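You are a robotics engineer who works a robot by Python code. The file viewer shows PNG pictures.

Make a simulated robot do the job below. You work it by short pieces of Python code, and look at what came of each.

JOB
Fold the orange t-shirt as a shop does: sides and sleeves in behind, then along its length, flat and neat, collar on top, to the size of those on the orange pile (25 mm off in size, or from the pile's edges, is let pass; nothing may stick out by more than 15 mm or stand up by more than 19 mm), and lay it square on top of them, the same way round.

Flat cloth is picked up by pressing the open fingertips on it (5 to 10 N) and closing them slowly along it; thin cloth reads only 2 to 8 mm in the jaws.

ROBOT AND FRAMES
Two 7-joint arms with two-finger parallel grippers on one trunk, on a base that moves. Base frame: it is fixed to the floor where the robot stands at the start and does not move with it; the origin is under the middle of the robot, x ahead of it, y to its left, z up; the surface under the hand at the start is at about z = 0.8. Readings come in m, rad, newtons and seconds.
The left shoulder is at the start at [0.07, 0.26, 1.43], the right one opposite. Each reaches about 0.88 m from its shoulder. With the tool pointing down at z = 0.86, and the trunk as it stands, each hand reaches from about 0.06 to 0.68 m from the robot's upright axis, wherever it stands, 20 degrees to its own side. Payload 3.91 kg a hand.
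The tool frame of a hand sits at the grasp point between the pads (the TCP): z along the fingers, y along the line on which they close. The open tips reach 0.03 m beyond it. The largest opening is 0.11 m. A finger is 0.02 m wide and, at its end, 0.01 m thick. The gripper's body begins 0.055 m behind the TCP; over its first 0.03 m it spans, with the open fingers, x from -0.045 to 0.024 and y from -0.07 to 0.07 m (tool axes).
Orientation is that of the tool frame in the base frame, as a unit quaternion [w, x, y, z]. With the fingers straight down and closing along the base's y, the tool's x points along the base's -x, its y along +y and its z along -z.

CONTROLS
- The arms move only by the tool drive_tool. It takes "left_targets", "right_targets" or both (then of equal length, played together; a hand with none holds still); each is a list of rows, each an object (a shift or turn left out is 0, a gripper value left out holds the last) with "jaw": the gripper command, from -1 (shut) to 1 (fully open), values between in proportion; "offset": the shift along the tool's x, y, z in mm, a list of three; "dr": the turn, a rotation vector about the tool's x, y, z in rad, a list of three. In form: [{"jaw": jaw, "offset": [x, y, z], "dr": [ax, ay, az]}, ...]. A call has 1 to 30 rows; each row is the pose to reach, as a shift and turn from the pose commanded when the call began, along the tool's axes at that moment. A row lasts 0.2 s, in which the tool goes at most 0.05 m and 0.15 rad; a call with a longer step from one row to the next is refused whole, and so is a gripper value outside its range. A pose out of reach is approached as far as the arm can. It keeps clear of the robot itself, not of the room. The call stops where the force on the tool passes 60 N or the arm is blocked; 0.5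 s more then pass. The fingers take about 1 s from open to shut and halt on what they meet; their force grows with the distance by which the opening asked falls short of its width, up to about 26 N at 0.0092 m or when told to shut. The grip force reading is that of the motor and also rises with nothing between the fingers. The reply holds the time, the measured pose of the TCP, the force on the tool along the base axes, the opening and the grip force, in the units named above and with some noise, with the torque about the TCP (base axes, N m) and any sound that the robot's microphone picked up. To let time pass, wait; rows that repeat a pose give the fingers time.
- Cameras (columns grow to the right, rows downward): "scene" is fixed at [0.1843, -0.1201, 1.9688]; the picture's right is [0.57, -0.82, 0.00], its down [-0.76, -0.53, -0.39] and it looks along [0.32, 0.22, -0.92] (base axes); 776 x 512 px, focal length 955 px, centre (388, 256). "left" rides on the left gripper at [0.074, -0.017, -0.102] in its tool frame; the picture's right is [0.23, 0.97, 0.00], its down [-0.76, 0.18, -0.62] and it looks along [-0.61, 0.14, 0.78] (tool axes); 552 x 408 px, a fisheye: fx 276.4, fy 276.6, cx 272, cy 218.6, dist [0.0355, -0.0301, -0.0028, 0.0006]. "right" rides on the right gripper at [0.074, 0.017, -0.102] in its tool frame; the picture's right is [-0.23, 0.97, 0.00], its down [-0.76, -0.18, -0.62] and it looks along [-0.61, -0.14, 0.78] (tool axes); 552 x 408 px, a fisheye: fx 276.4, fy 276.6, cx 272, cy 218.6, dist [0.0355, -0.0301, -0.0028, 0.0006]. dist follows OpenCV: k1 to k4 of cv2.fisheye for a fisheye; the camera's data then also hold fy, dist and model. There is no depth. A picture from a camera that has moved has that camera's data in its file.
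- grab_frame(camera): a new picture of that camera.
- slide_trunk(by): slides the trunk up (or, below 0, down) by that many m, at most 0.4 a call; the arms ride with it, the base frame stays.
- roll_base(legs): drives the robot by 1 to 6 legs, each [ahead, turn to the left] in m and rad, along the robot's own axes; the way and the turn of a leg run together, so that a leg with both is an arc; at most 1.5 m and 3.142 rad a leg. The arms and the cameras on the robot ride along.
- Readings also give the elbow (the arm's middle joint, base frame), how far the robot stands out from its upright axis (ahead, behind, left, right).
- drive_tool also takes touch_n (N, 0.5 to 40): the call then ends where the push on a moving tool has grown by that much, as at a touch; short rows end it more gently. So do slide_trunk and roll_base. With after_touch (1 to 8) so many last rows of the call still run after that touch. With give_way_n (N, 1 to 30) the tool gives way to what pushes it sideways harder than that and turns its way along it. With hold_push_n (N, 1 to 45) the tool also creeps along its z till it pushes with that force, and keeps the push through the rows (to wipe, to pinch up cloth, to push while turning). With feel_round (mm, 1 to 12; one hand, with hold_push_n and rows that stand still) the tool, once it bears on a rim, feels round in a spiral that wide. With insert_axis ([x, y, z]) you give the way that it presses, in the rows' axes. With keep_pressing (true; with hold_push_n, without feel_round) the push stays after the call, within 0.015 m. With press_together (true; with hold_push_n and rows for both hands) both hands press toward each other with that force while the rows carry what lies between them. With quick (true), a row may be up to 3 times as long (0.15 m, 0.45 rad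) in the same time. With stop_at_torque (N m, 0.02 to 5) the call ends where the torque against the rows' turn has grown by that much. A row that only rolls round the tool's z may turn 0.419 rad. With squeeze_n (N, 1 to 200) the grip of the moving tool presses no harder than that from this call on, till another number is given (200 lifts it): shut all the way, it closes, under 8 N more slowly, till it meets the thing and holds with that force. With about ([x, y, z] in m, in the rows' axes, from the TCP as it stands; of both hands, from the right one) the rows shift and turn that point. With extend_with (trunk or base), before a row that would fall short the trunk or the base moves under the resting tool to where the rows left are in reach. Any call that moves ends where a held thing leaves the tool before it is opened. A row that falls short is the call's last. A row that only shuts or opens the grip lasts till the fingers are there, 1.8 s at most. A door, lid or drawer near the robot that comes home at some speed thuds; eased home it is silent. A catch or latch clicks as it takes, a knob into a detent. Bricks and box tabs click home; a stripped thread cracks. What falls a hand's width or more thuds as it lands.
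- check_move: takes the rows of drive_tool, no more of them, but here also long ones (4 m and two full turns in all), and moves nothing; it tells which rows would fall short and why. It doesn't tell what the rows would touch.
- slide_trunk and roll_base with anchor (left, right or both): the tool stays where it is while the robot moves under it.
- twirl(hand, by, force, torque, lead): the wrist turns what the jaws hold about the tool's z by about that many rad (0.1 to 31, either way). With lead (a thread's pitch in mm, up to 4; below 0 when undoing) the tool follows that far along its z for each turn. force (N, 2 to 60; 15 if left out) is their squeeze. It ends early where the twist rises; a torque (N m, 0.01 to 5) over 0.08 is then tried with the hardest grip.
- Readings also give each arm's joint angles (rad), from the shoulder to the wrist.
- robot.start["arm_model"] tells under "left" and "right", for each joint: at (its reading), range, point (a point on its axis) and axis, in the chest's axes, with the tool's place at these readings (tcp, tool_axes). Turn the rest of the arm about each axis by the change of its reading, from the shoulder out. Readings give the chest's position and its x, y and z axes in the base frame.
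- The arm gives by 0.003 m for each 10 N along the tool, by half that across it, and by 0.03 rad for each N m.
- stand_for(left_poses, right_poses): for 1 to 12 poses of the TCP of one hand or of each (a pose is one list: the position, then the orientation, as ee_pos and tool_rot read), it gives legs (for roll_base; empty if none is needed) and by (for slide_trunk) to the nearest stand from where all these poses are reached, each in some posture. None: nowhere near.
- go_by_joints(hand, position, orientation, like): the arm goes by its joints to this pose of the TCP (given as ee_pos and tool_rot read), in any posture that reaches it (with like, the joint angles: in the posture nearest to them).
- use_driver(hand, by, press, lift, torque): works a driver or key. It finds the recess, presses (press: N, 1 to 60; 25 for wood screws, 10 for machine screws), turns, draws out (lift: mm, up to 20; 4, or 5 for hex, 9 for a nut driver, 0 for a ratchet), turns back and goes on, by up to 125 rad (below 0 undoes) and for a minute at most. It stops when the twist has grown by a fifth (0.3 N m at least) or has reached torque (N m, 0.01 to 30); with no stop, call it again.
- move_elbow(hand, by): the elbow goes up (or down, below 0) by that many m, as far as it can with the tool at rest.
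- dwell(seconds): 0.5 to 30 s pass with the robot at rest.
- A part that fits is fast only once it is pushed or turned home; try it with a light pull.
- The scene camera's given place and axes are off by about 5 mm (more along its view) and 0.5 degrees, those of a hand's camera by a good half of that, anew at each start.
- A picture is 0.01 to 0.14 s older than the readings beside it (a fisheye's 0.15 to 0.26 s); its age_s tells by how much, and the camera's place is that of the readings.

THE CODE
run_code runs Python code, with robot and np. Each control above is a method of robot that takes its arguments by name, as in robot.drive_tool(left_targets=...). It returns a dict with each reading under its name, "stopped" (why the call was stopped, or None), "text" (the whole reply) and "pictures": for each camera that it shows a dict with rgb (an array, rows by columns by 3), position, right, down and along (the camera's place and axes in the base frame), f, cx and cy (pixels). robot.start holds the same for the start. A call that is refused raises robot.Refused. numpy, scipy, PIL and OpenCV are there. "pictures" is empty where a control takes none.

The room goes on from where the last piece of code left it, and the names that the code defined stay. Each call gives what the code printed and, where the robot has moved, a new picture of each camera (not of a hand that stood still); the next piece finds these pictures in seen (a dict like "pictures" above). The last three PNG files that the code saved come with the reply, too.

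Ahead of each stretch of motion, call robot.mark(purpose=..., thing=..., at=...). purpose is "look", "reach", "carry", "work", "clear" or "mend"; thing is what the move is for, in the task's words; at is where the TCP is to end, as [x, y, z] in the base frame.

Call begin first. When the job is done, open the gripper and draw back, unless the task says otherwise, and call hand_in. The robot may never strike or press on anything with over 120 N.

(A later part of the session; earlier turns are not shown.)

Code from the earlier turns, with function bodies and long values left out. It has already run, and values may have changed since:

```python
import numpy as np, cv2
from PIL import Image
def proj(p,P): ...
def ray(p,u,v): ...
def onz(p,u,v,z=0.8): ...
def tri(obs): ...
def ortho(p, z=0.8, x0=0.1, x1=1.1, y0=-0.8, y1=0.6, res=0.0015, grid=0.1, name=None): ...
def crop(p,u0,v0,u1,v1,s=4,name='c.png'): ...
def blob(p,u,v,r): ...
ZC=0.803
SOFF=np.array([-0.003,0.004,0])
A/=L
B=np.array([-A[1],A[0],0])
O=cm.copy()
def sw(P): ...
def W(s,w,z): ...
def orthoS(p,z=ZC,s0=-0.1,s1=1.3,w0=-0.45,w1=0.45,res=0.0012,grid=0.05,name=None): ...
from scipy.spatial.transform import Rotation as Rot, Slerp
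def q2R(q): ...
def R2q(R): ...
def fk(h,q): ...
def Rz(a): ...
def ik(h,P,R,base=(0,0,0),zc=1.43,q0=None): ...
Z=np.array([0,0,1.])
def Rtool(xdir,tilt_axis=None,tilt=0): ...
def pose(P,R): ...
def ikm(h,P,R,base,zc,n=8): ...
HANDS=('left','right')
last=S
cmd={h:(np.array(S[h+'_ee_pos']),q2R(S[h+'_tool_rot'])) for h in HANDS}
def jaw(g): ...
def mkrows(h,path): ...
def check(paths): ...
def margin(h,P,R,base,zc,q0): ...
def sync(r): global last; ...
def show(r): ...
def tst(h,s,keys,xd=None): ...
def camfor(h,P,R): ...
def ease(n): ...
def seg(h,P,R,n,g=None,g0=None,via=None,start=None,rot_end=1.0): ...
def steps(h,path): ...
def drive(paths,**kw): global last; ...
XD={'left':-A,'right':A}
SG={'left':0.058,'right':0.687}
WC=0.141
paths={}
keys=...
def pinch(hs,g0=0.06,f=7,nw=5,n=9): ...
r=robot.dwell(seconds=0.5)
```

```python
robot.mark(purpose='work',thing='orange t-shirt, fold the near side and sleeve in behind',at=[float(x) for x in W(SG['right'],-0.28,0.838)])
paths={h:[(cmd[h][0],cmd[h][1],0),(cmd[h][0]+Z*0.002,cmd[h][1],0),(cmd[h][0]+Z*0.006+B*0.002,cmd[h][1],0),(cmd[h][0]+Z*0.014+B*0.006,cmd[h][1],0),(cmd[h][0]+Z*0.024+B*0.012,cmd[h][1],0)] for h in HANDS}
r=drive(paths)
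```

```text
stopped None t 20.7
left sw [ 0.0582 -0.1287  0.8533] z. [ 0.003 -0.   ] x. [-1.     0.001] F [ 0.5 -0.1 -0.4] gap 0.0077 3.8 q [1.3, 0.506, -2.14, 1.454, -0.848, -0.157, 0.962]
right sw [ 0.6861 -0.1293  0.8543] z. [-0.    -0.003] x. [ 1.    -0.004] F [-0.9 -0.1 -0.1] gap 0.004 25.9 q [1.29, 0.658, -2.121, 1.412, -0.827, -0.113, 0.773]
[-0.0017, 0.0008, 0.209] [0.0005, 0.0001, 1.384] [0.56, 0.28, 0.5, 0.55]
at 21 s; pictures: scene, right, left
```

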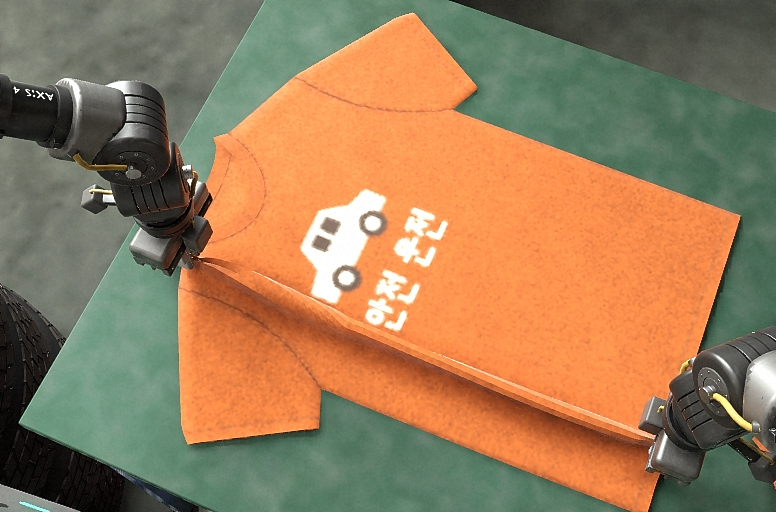

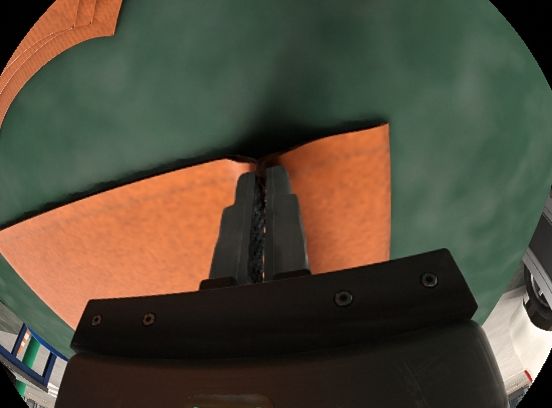

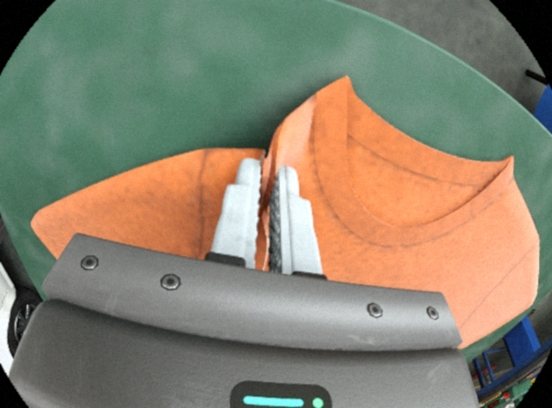

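```python
r=drive({'left':[(cmd['left'][0],cmd['left'][1],0)]*2},squeeze_n=24); print(r['text'][:400])
```

```text
stopped None t 21.7
left sw [ 0.0585 -0.129   0.8531] z. [ 0.003 -0.   ] x. [-1.     0.001] F [ 0.6  0.2 -0.4] gap 0.0077 4.0 q [1.3, 0.504, -2.142, 1.454, -0.846, -0.157, 0.962]
right sw [ 0.6868 -0.1293  0.8544] z. [-0.    -0.003] x. [ 1.    -0.004] F [-1.1 -0.4 -0.2] gap 0.004 26.2 q [1.29, 0.658, -2.121, 1.41, -0.827, -0.113, 0.771]
[-0.0016, 0.0008, 0.209] [0.0003, 0.0, 1.384] [0.56, 0.28, 0.5, 0.55]
time_s: 21.7
left_ee_pos: [0.4233, 0.3712, 0.8531]
left_tool_rot: [0.001, 0.627, 0.779, -0.001]
left_wrist_force: [0.3, -0.5, -0.4]
left_mean force: [0.19, -0.52, -0.33]
left_moment: [-0.01, 0.03, 0.01]
left_finger_gap: 0.0077
left_finger_force: 4.0
left_joint angles: [1.3, 0.504, -2.142, 1.454, -0.846, -0.157, 0.962]
left_elbow: [0.299, 0.495, 1.276]
right_ee_pos: [0.5579, -0.2426, 0.8544]
right_
at 22 s; pictures: scene
```

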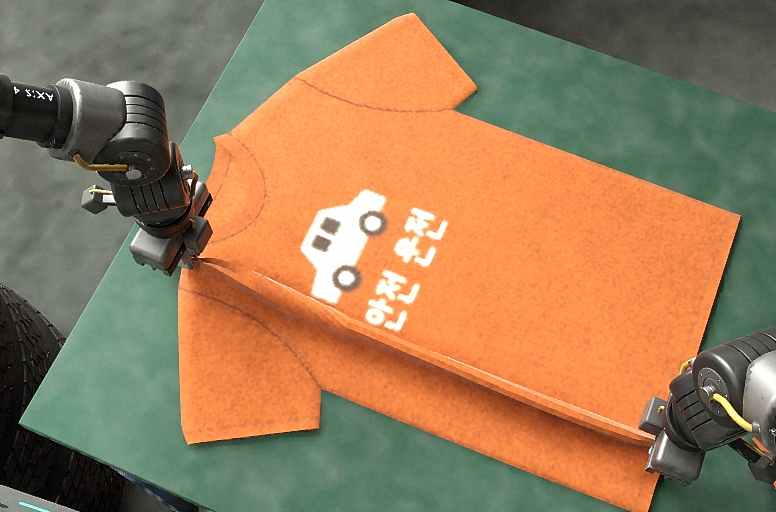

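```python
r=drive({'left':[(cmd['left'][0],cmd['left'][1],0.0033)]},squeeze_n=200)
```

```text
stopped None t 22.3
left sw [ 0.0585 -0.1288  0.853 ] z. [ 0.003 -0.   ] x. [-1.     0.001] F [ 0.4  0.1 -0.4] gap 0.0063 17.4 q [1.3, 0.504, -2.142, 1.452, -0.846, -0.157, 0.962]
right sw [ 0.6867 -0.1293  0.8543] z. [-0.    -0.003] x. [ 1.    -0.004] F [-1.2 -0.3 -0.2] gap 0.004 25.8 q [1.29, 0.658, -2.121, 1.41, -0.827, -0.113, 0.771]
[-0.0016, 0.0008, 0.209] [0.0003, 0.0, 1.384] [0.56, 0.28, 0.5, 0.55]
at 22 s; pictures: scene
```

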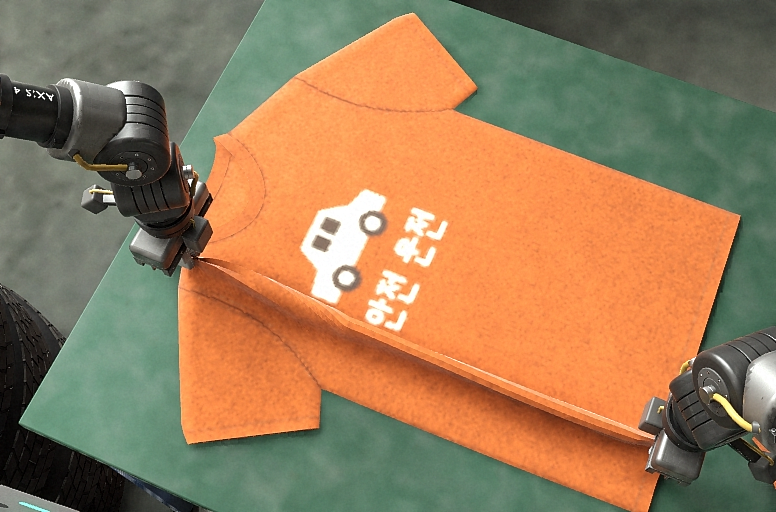

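```python
SG={'left':0.058,'right':0.687}
paths={h:seg(h,W(SG[h],0.02,1.10),Rtool(XD[h],A,0.15),14) for h in HANDS}
print(check(paths))
r=drive(paths)
```

```text
every row is in reach
stopped None t 25.7
left sw [0.0584 0.0217 1.0957] z. [-0.001  0.142] x. [-1.     0.002] F [ 1.1 -0.  -0.8] gap 0.006 17.2 q [1.745, 0.456, -2.053, 1.326, -1.122, 0.136, 0.897]
right sw [0.6873 0.0214 1.0961] z. [-0.001  0.145] x. [1.    0.002] F [-1.1  0.1 -0.6] gap 0.004 25.8 q [1.74, 0.592, -2.051, 1.271, -1.124, 0.154, 0.703]
[-0.0017, 0.0008, 0.209] [0.0006, -0.0002, 1.3834] [0.69, 0.28, 0.48, 0.53]
at 26 s; pictures: scene, right, left
```

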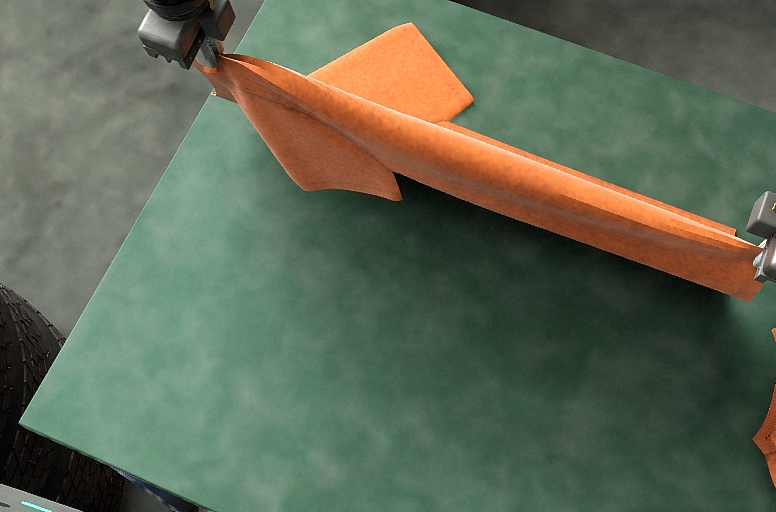

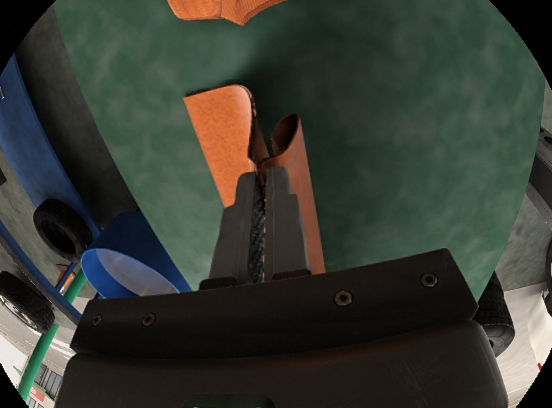

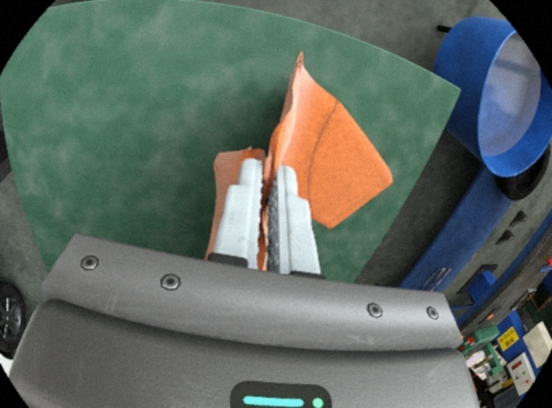

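```python
P4=dict(seen)
def crop2(p,u0,v0,u1,v1,s,name,gam=0.6):
    q=dict(p); q['rgb']=(255*(p['rgb']/255.)**gam).astype(np.uint8); crop(q,u0,v0,u1,v1,s,name)
crop2(seen['right'],170,70,350,280,5,'c1.png'); crop2(seen['left'],190,40,410,280,4,'c2.png',1); crop2(seen['scene'],170,10,776,320,2,'c3.png',1.3)
```

```text
at 26 s; pictures: c1.png, c2.png, c3.png
```

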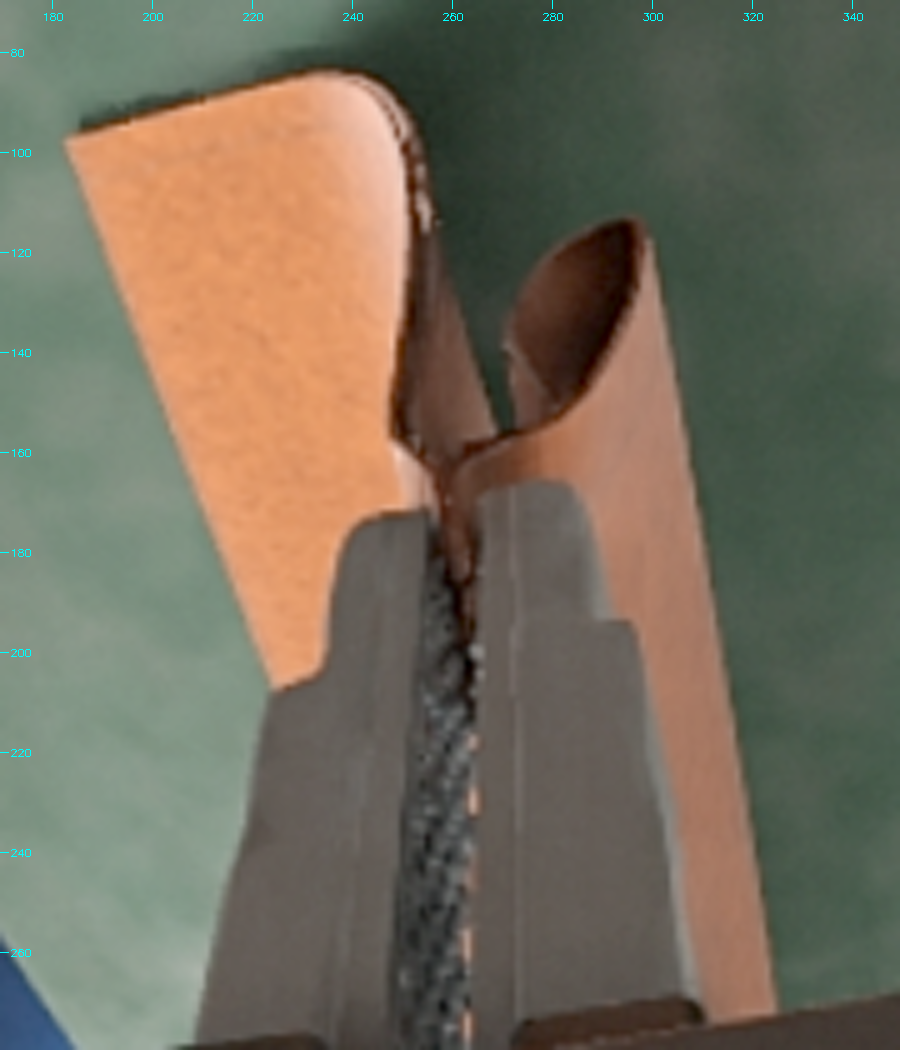

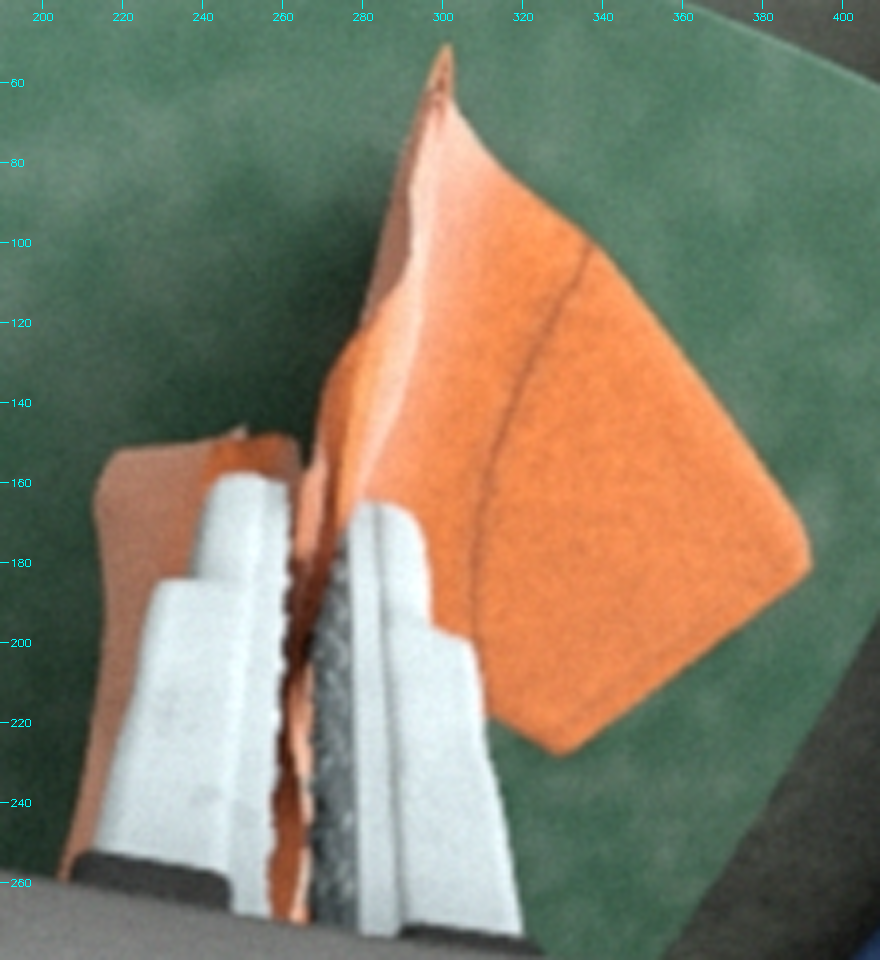

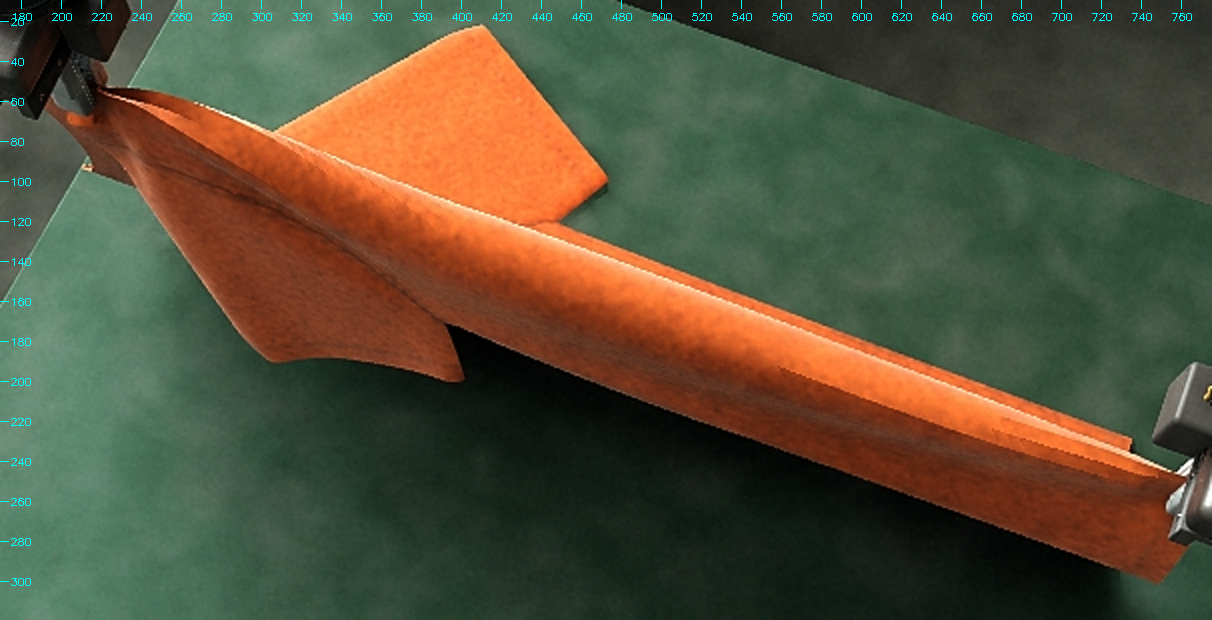

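```python
def ons(p,u,v,s):
    d=ray(p,u,v); c=p['position']+(SOFF if p.get('model')!='fisheye' else 0); t=(s-(c-O)@A)/(d@A); return sw(c+t*d)
p=seen['scene']
for n,u,v,ss in [('tip',305,190,(0.15,0.17,0.19)),('under',402,200,(0.29,0.307,0.32)),('pit',392,171,(0.28,0.29)),('hem',750,300,(0.70,0.707))]:
    print(n,[np.round(ons(p,u,v,s),3) for s in ss])
X,e=tri([(p,750,300),(seen['right'],296,114)]); print(sw(X),e)
print(sw(onz(p,735,229,ZC)+SOFF), sw(onz(p,473,100,ZC)+SOFF), sw(onz(p,411,22,ZC)+SOFF))
```

```text
tip [array([0.15 , 0.033, 0.792]), array([0.17 , 0.003, 0.863]), array([ 0.19 , -0.028,  0.933])]
under [array([0.29 , 0.041, 0.855]), array([ 0.307, -0.004,  0.954]), array([ 0.32 , -0.039,  1.029])]
pit [array([0.28 , 0.03 , 0.947]), array([0.29 , 0.006, 0.997])]
hem [array([ 0.7  , -0.008,  1.03 ]), array([0.707, 0.007, 1.   ])]
[0.70599923 0.00836838 1.01294984] [array([-1.2, -5.1]), array([ 5.9, -5.8])]
[0.70911599 0.19588076 0.803     ] [0.31439754 0.24974277 0.803     ] [0.18287792 0.34012179 0.803     ]
at 26 s; pictures: none, as the robot has not moved
```

```python
paths={h:seg(h,W(SG[h],-0.285,0.845),Rtool(XD[h],A,0.4),20,via=W(SG[h],-0.06,0.985)) for h in HANDS}
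c=check(paths); print(c)
if 'every row' in c: r=drive(paths)
```

```text
every row is in reach
stopped None t 30.9
left sw [ 0.058  -0.285   0.8443] z. [-0.001  0.392] x. [-1.    -0.003] F [ 0.8  0.1 -0.2] gap 0.006 17.3 q [0.967, 0.801, -2.154, 2.056, -0.264, -1.107, 0.637]
right sw [ 0.6863 -0.2851  0.8454] z. [0.004 0.392] x. [ 1. -0.] F [-0.5  0.2  0.2] gap 0.004 25.6 q [0.913, 1.038, -2.11, 2.018, -0.052, -0.908, 0.302]
[-0.0016, 0.0008, 0.209] [-0.0001, 0.0005, 1.384] [0.37, 0.28, 0.59, 0.65]
at 31 s; pictures: scene, right, left
```

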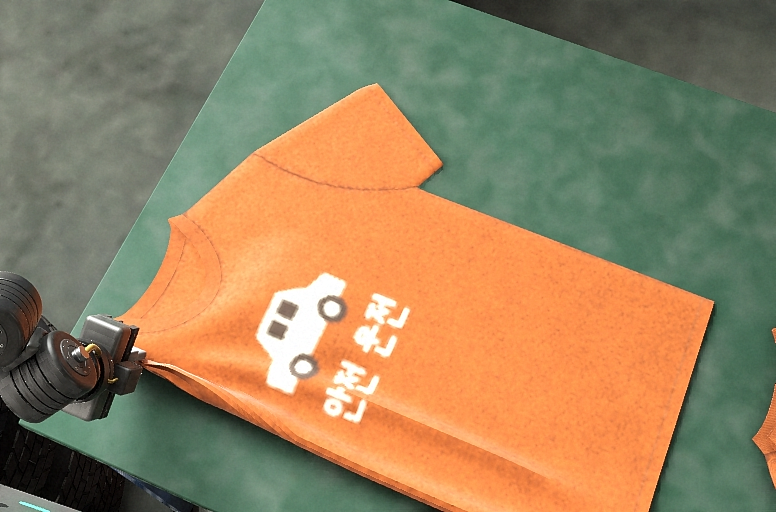

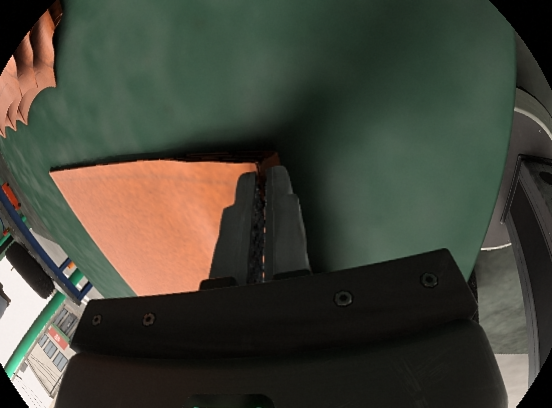

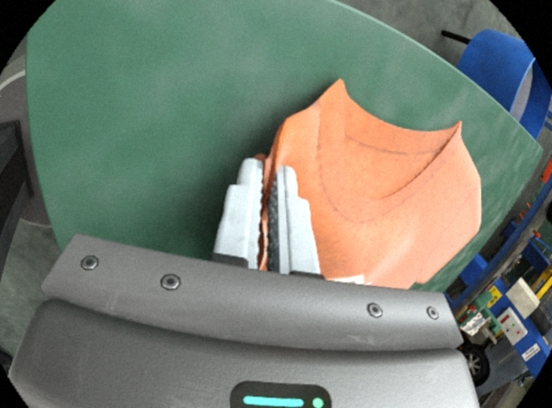

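```python
P5=dict(seen)
im=orthoS(seen['scene'],0.806,-0.08,0.8,-0.38,0.3,0.0008,grid=0.05,name='c1.png')
g=orthoS(seen['scene'],0.806,-0.08,0.8,-0.38,0.3,0.0008,grid=0)[...,1].astype(float)
Image.fromarray(np.clip((cv2.GaussianBlur(g,(0,0),2)-110)*3.2,0,255).astype(np.uint8)).save('c2.png')
crop2(seen['right'],30,60,552,320,2,'c3.png')
```

```text
at 31 s; pictures: c1.png, c2.png, c3.png
```

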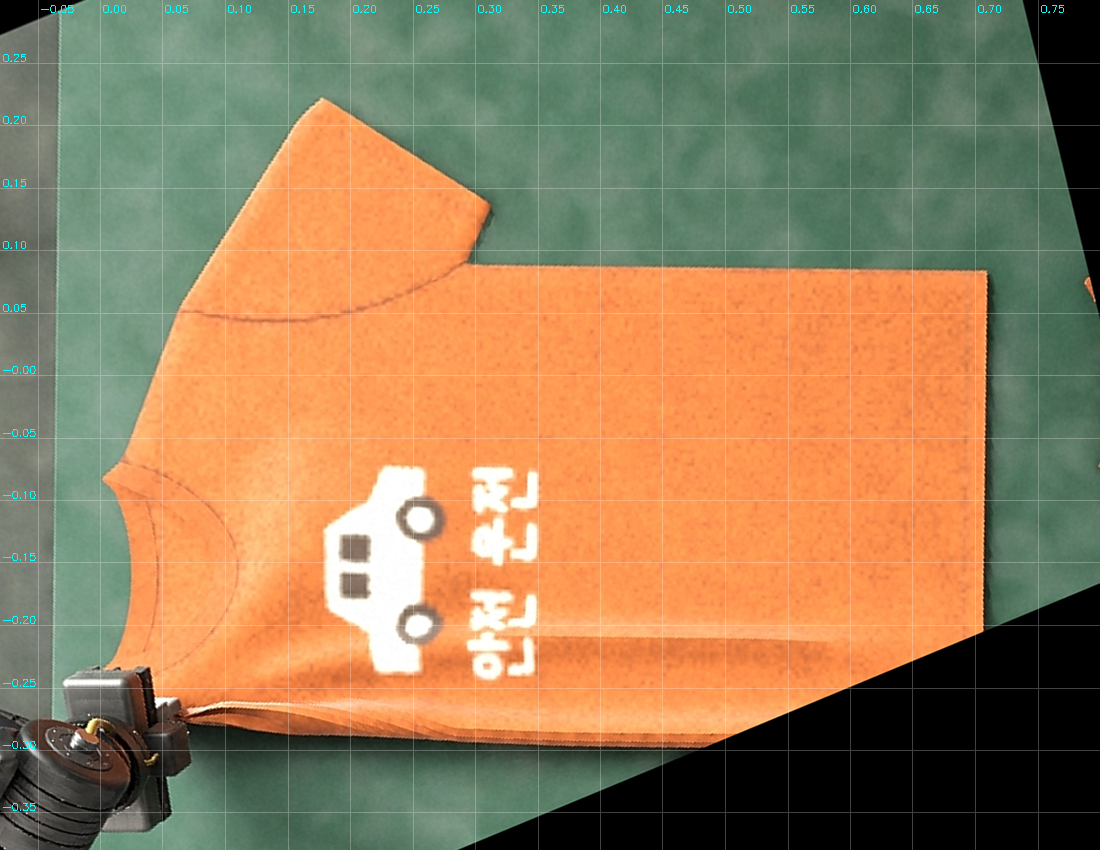

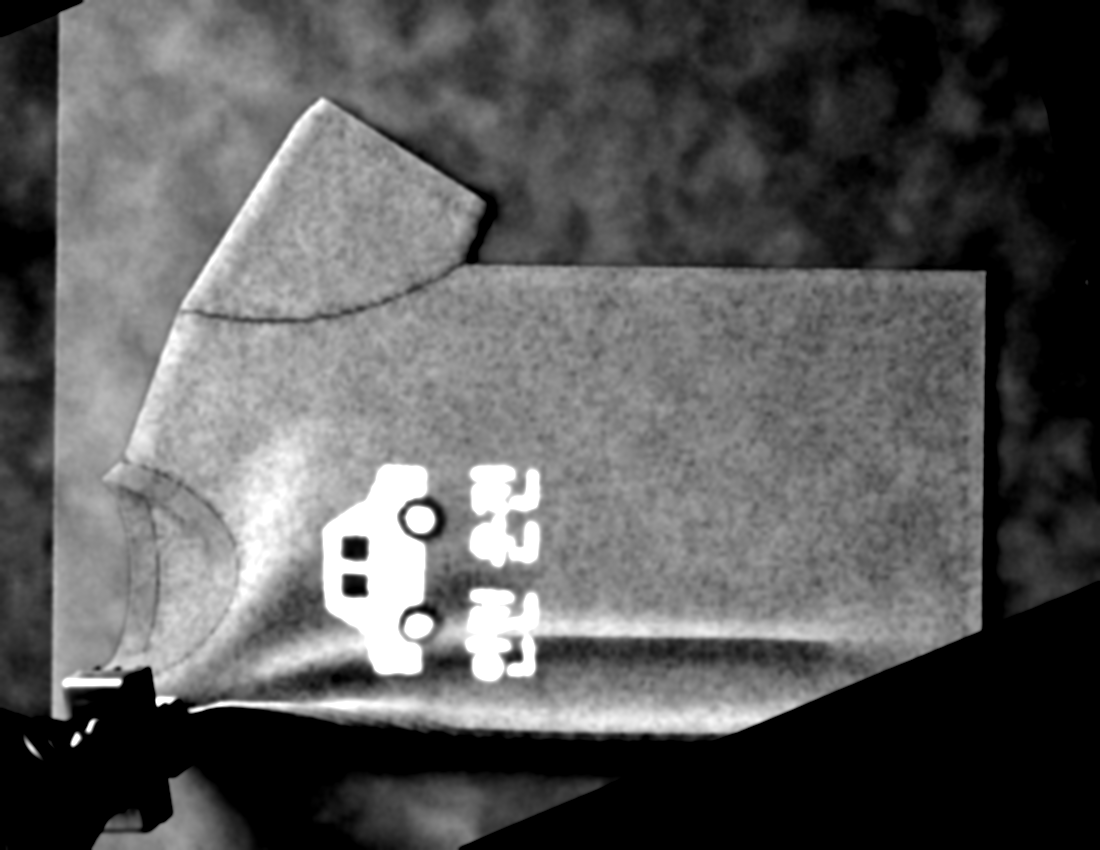

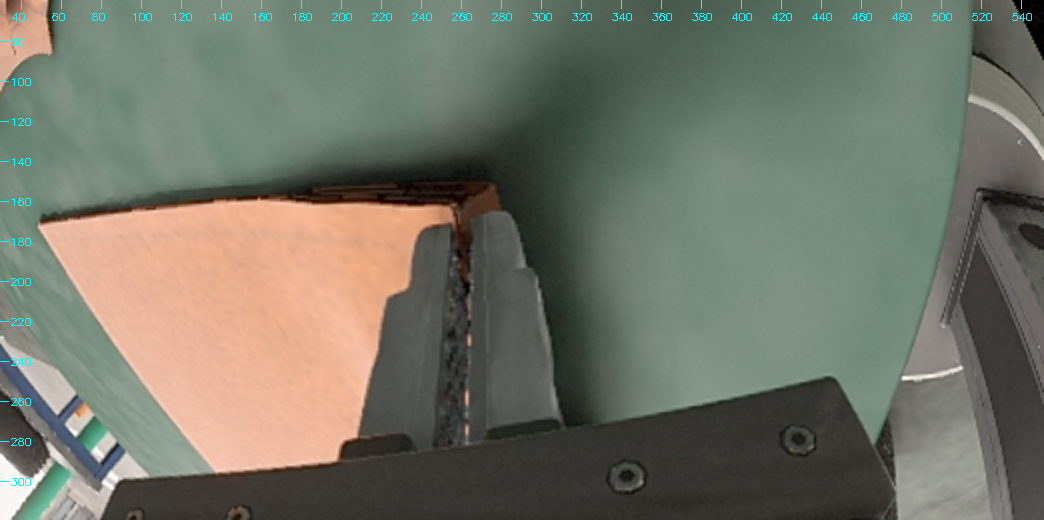

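```python
robot.mark(purpose='clear',thing='orange t-shirt, near fold',at=[float(x) for x in W(SG['right'],-0.32,0.88)])
paths={}
for h in HANDS:
    P,R=cmd[h]
    paths[h]=[(P-B*0.004,R,0.018),(P-B*0.012,R,0.03),(P-B*0.022,R,0.03),(P-B*0.032+Z*0.004,R,0.03),(P-B*0.038+Z*0.015,R,0.03),(P-B*0.036+Z*0.035,R,0.035)]
c=check(paths); print(c)
if 'every row' in c:
    r=drive(paths)
    robot.mark(purpose='reach',thing='orange t-shirt, far fold line',at=[float(x) for x in W(SG['right'],-0.021,0.833)])
    paths={h:seg(h,W(SG[h],-0.021,0.85),Rtool(XD[h]),13,g=0.06,g0=0.035,via=W(SG[h],-0.12,0.96)) for h in HANDS}
    c=check(paths); print(c)
    if 'every row' in c: r=drive(paths)
```

```text
every row is in reach
stopped None t 33.4
left sw [ 0.0585 -0.3209  0.8795] z. [-0.001  0.392] x. [-1.    -0.003] F [ 0.1 -0.1 -0.2] gap 0.035 0.1 q [0.88, 0.894, -2.046, 2.227, -0.291, -1.239, 0.574]
right sw [ 0.6871 -0.3219  0.8809] z. [0.001 0.39 ] x. [1. 0.] F [-0.2 -0.2  0.3] gap 0.035 0.0 q [0.895, 1.138, -2.129, 2.187, 0.04, -0.993, 0.188]
[-0.0016, 0.0008, 0.209] [-0.0003, -0.0, 1.3836] [0.34, 0.28, 0.61, 0.67]
every row is in reach
stopped None t 36.4
left sw [ 0.0576 -0.0206  0.8501] z. [-0.002  0.006] x. [-1.     0.001] F [ 0.   0.2 -0.3] gap 0.06 0.1 q [1.189, 0.302, -1.871, 0.773, -1.018, 0.017, 0.536]
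right sw [ 0.6867 -0.0212  0.8506] z. [ 0.004 -0.002] x. [ 1.    -0.004] F [-0.8 -0.4  0. ] gap 0.06 0.0 q [1.23, 0.382, -2.066, 0.733, -0.909, 0.206, 0.504]
[-0.0017, 0.0008, 0.209] [0.0003, 0.0003, 1.3848] [0.66, 0.28, 0.42, 0.46]
at 36 s; pictures: scene, right, left
```

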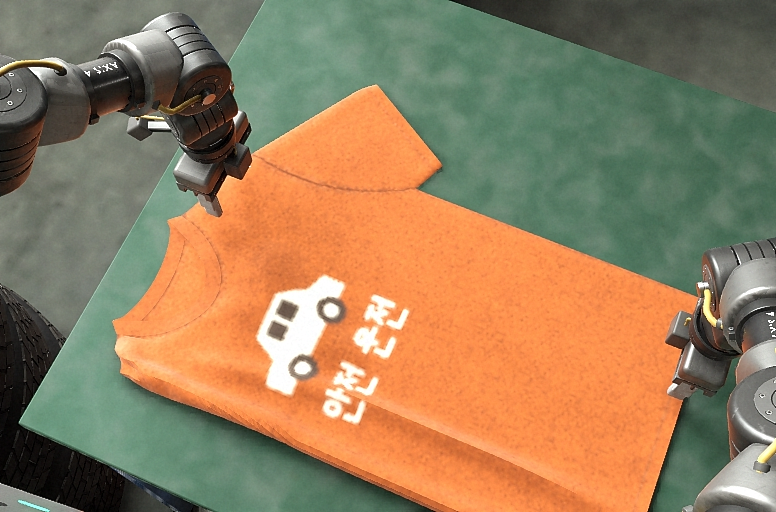

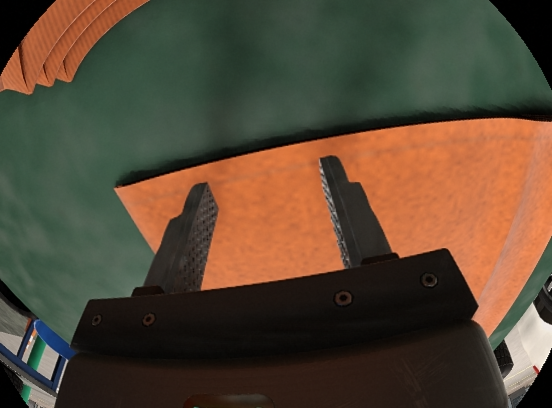

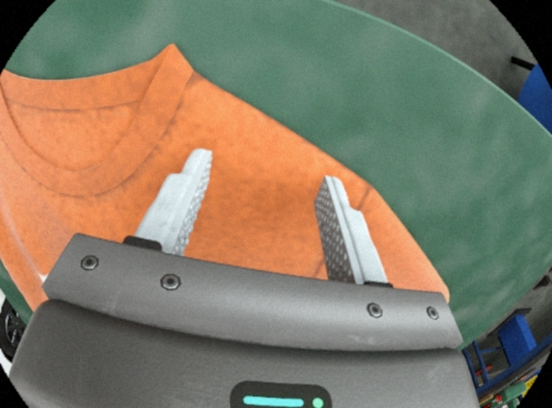

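```python
P6=dict(seen)
im=orthoS(seen['scene'],0.81,-0.08,0.8,-0.38,0.3,0.0008,grid=0.05,name='c1.png')
crop2(seen['scene'],90,280,330,470,4,'c2.png',1.6)
orthoS(seen['right'],0.806,0.45,0.8,-0.38,0.15,0.0007,grid=0.05,name='c3.png');
```

```text
at 36 s; pictures: c1.png, c2.png, c3.png
```

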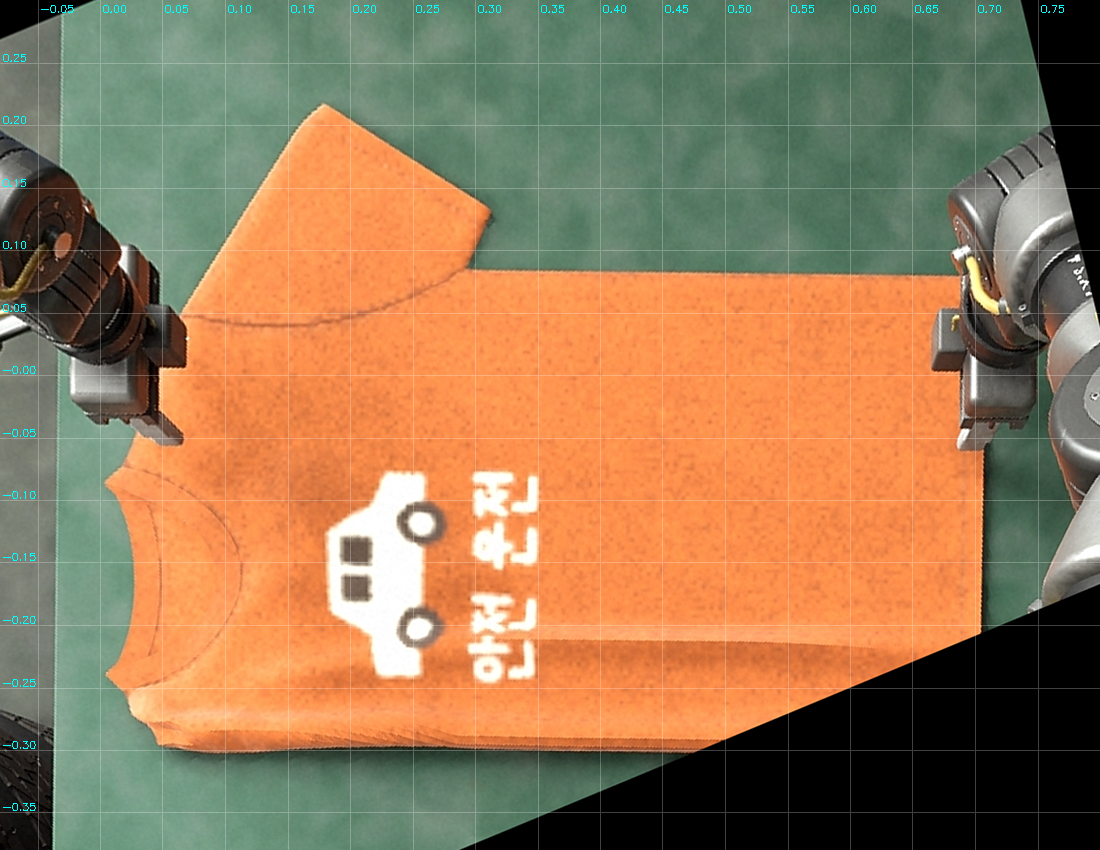

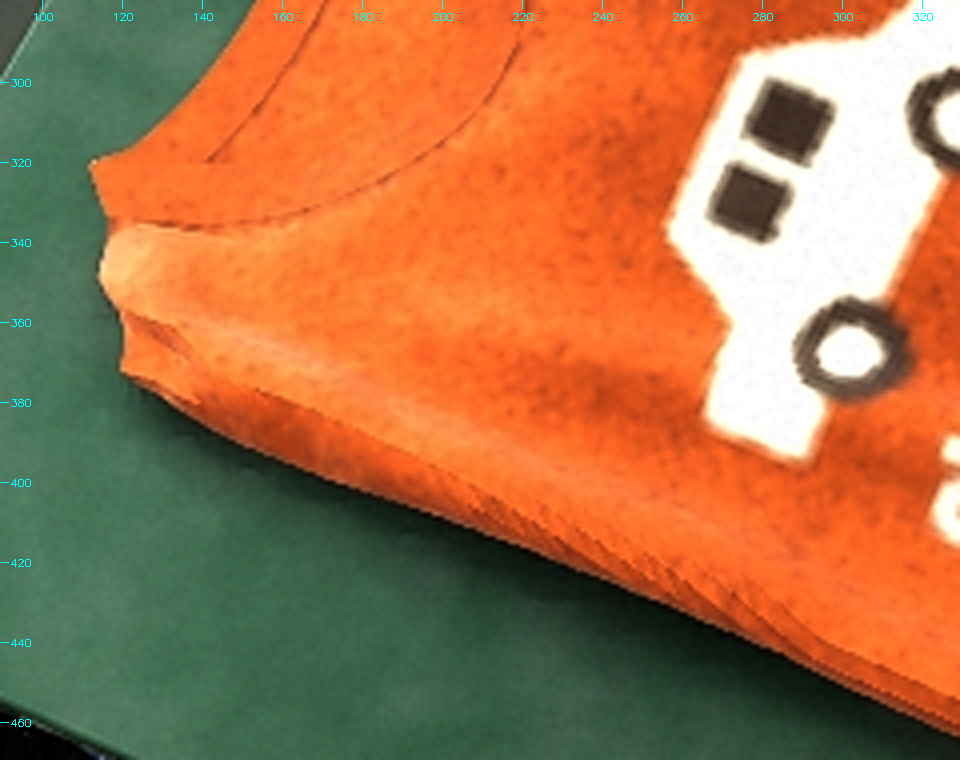

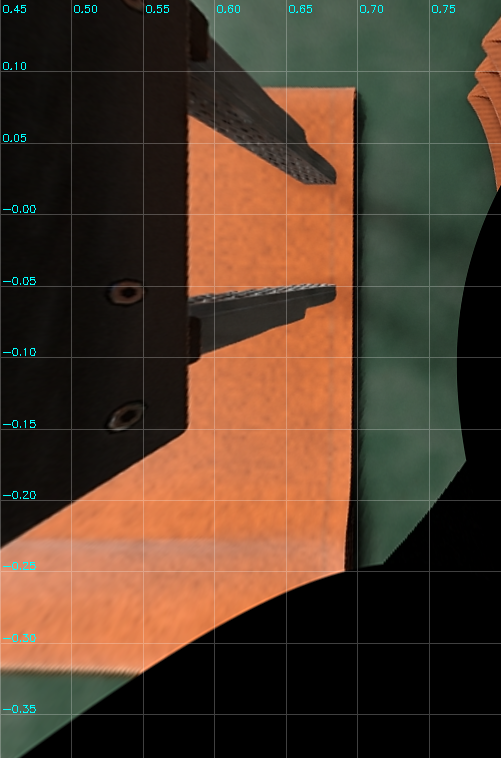

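```python
SG={'left':0.059,'right':0.683}
r=drive({h:seg(h,W(SG[h],-0.021,0.837),Rtool(XD[h]),3) for h in HANDS})
robot.mark(purpose='work',thing='orange t-shirt, pinch the far fold line',at=[float(x) for x in W(SG['right'],-0.021,0.831)])
def pinch(hs,gs=(0.06,0.06,0.06,0.06,0.052,0.044,0.036,0.028,0.02,0.013,0,0),f=7):
    return drive({h:[(cmd[h][0],cmd[h][1],g) for g in gs] for h in hs},hold_push_n=f)
r=pinch(HANDS)
```

```text
stopped None t 37.3
left sw [ 0.0593 -0.0209  0.8375] z. [-0.002  0.009] x. [-1.     0.001] F [0.2 0.1 0. ] gap 0.06 0.0 q [1.164, 0.274, -1.881, 0.71, -0.995, 0.035, 0.515]
right sw [ 0.6837 -0.0206  0.8373] z. [ 0.003 -0.   ] x. [ 1.    -0.004] F [-0.3 -0.   0.1] gap 0.06 0.0 q [1.199, 0.346, -2.079, 0.66, -0.89, 0.232, 0.492]
[-0.0016, 0.0008, 0.209] [0.0004, -0.0002, 1.3848] [0.66, 0.28, 0.41, 0.45]
stopped None t 47.1
left sw [ 0.0582 -0.0211  0.8319] z. [-0.003  0.   ] x. [-1.     0.001] F [ 0.8 -1.7  6.6] gap 0.0045 25.8 q [1.15, 0.243, -1.895, 0.634, -0.993, 0.073, 0.485]
right sw [ 0.6829 -0.0209  0.8332] z. [-0.003  0.   ] x. [ 1.    -0.005] F [-0.7  0.7  6.8] gap 0.0053 6.2 q [1.183, 0.325, -2.086, 0.609, -0.883, 0.26, 0.48]
[-0.0016, 0.0008, 0.209] [-0.0016, -0.0003, 1.3848] [0.66, 0.28, 0.4, 0.45]
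at 47 s; pictures: scene, right, left
```

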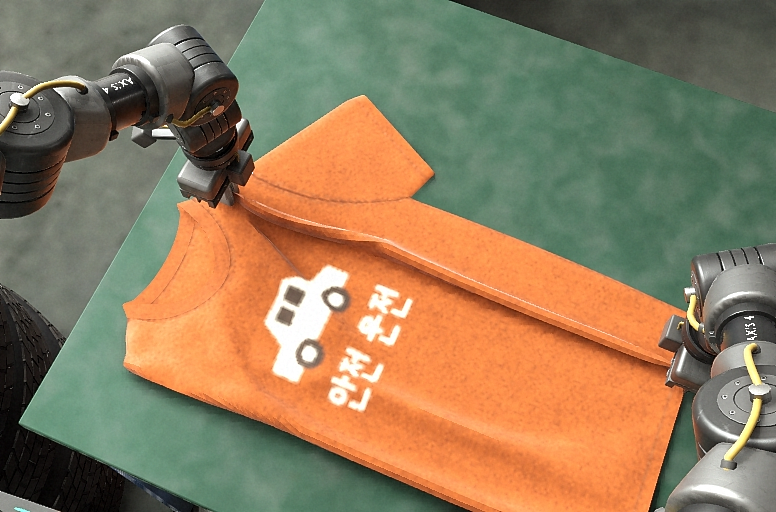

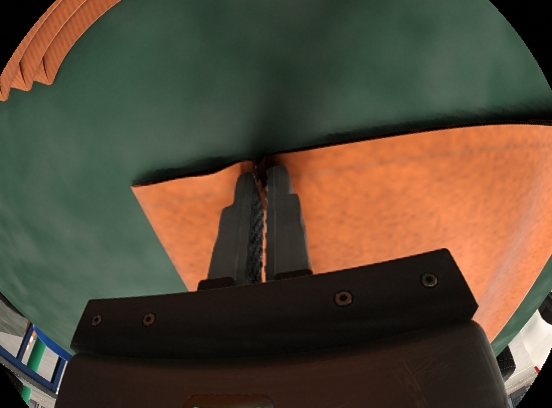

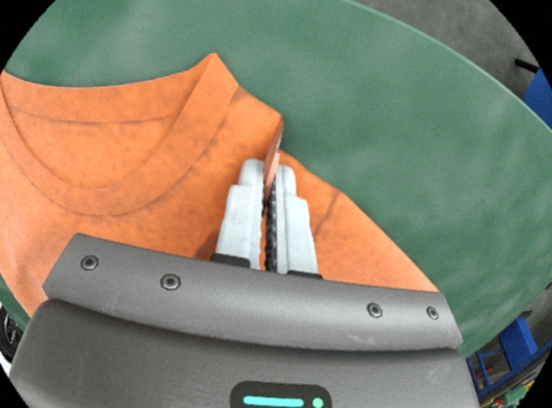

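```python
P7=dict(seen)
im=orthoS(seen['scene'],0.81,-0.08,0.8,-0.38,0.3,0.0008,grid=0.05,name='c1.png')
crop2(seen['right'],120,120,360,290,4,'c2.png')
r=drive({'right':[(cmd['right'][0],cmd['right'][1],0.0033)]})
```

```text
stopped None t 49.1
left sw [ 0.0583 -0.0211  0.8318] z. [-0.001  0.002] x. [-1.     0.001] F [ 0.6 -1.3  8.7] gap 0.0045 25.6 q [1.15, 0.243, -1.894, 0.635, -0.991, 0.072, 0.485]
right sw [ 0.6828 -0.0197  0.8337] z. [-0.002 -0.001] x. [ 1.    -0.005] F [-0.9 -0.3  1.8] gap 0.0047 4.8 q [1.183, 0.318, -2.091, 0.592, -0.885, 0.272, 0.475]
[-0.0016, 0.0008, 0.209] [-0.0015, -0.0004, 1.3848] [0.66, 0.28, 0.4, 0.45]
at 49 s; pictures: scene, c1.png, c2.png
```

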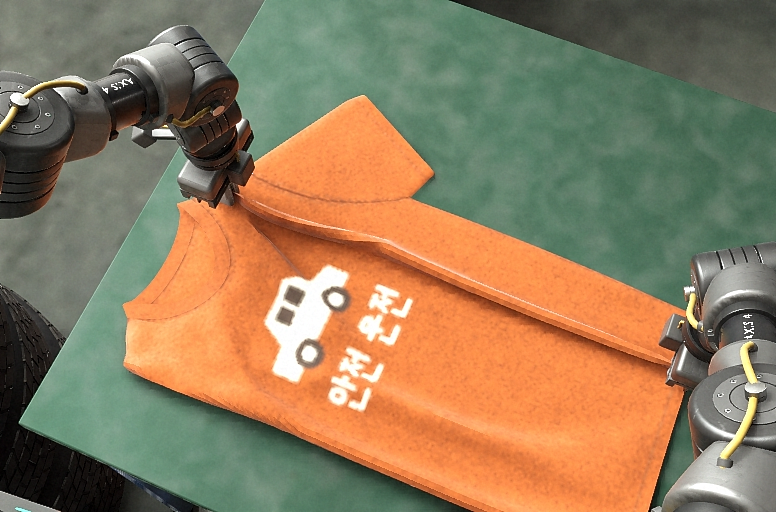

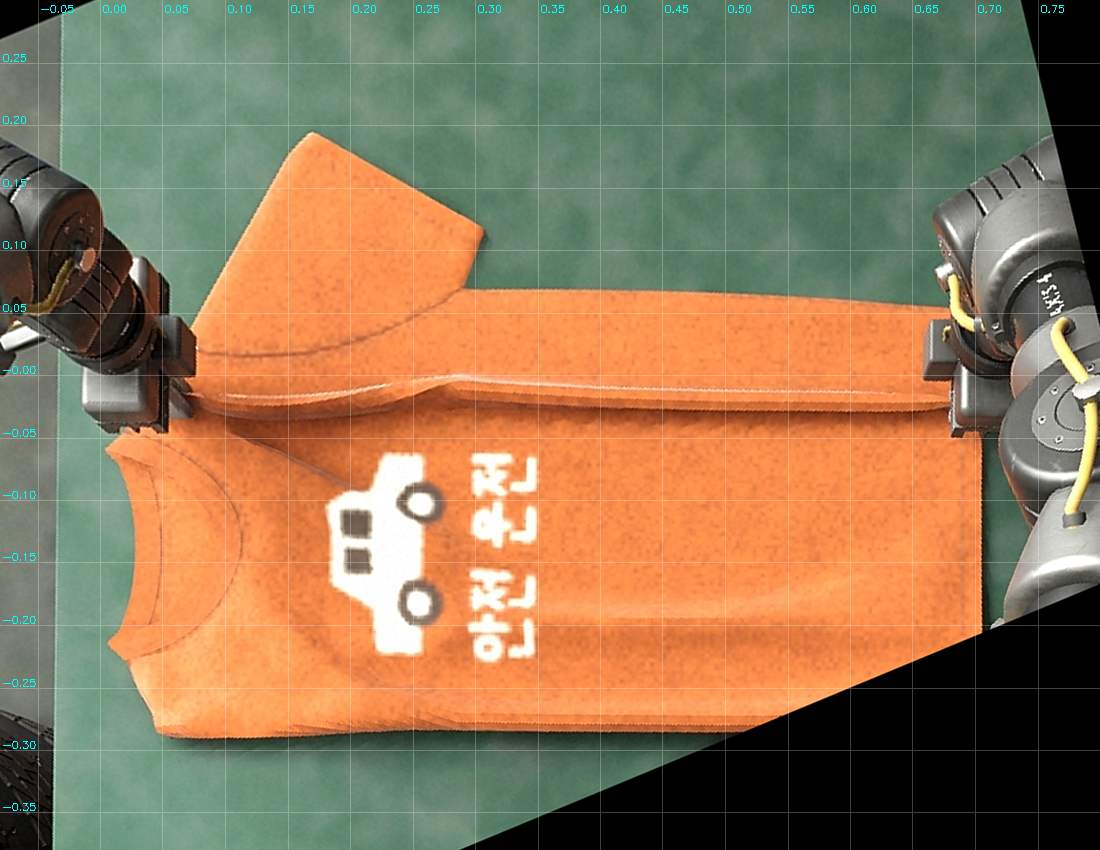

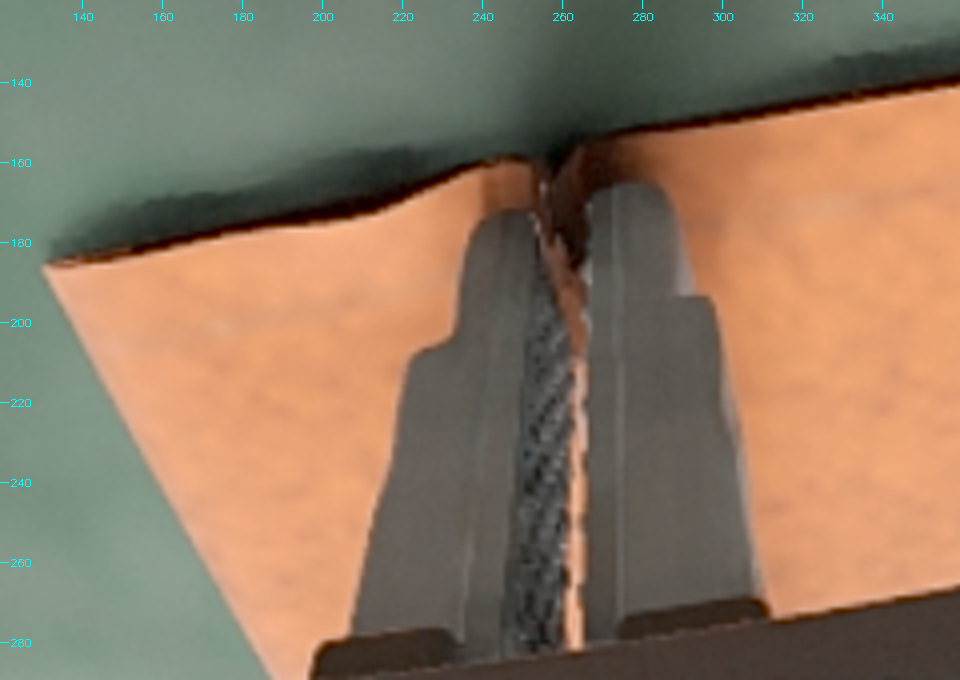

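```python
robot.mark(purpose='work',thing='orange t-shirt, fold the far side and sleeve in behind',at=[float(x) for x in W(SG['right'],-0.02,0.845)])
r=drive({'right':[(cmd['right'][0],cmd['right'][1],0)]})
if r['right_finger_force']>12:
    paths={h:seg(h,W(SG[h],-0.26,1.062),Rtool(XD[h],A,-0.15),17,via=W(SG[h],-0.125,0.955)) for h in HANDS}
    c=check(paths); print(c)
    if 'every row' in c: r=drive(paths)
```

```text
stopped None t 55.0
left sw [ 0.0584 -0.0212  0.8318] z. [-0.004  0.002] x. [-1.     0.001] F [-0.1 -1.6  8.8] gap 0.0045 26.5 q [1.15, 0.243, -1.894, 0.635, -0.991, 0.072, 0.485]
right sw [ 0.6826 -0.0196  0.8336] z. [-0.002 -0.001] x. [ 1.    -0.005] F [-0.3 -0.9  2. ] gap 0.0047 4.5 q [1.183, 0.316, -2.091, 0.592, -0.887, 0.272, 0.475]
[-0.0016, 0.0008, 0.209] [-0.0013, -0.0007, 1.3848] [0.66, 0.28, 0.4, 0.45]
at 55 s; pictures: scene
```

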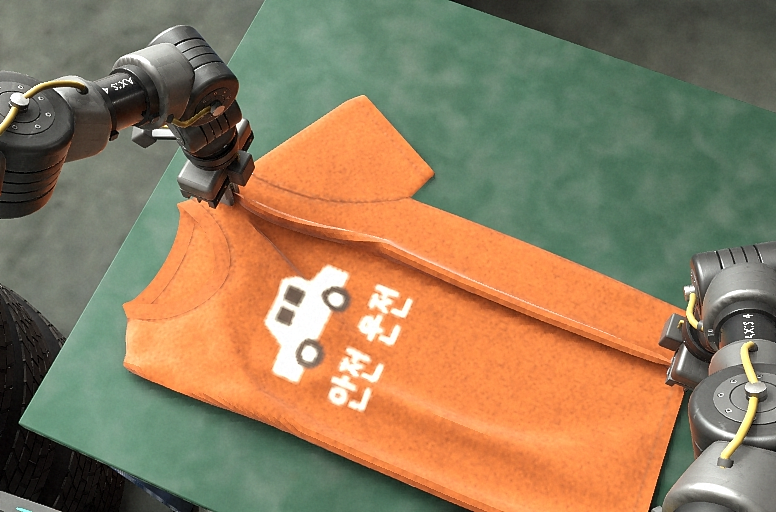

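```python
r=drive({'right':[(cmd['right'][0],cmd['right'][1],0.0075),(cmd['right'][0],cmd['right'][1],0)]})
if r['right_finger_force']>12 and r['right_finger_gap']>0.003:
    paths={h:seg(h,W(SG[h],-0.26,1.062),Rtool(XD[h],A,-0.15),17,via=W(SG[h],-0.125,0.955)) for h in HANDS}
    c=check(paths); print(c)
    if 'every row' in c: r=drive(paths)
```

```text
stopped None t 56.1
left sw [ 0.0584 -0.0211  0.8318] z. [-0.003  0.   ] x. [-1.     0.001] F [ 0.1 -1.6  9. ] gap 0.0045 26.2 q [1.15, 0.243, -1.894, 0.635, -0.993, 0.072, 0.485]
right sw [ 0.6823 -0.0193  0.8337] z. [-0.002 -0.001] x. [ 1.    -0.005] F [-0.5 -0.3  1.6] gap 0.0035 26.3 q [1.183, 0.318, -2.089, 0.595, -0.885, 0.271, 0.476]
[-0.0016, 0.0008, 0.209] [-0.0012, -0.0007, 1.3848] [0.66, 0.28, 0.4, 0.45]
every row is in reach
stopped None t 60.7
left sw [ 0.0594 -0.2601  1.057 ] z. [ 0.003 -0.146] x. [-1.  0.] F [ 0.7  0.1 -0.9] gap 0.0045 25.4 q [1.676, 0.724, -2.019, 2.278, -1.232, -0.033, 1.508]
right sw [ 0.6831 -0.2598  1.058 ] z. [ 0.006 -0.147] x. [1.    0.003] F [-0.9 -0.1 -0.3] gap 0.0035 25.8 q [1.709, 0.944, -2.051, 2.224, -1.281, -0.017, 1.232]
[-0.0016, 0.0008, 0.209] [0.0004, 0.0001, 1.3855] [0.46, 0.28, 0.57, 0.63]
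at 61 s; pictures: scene, right, left
```

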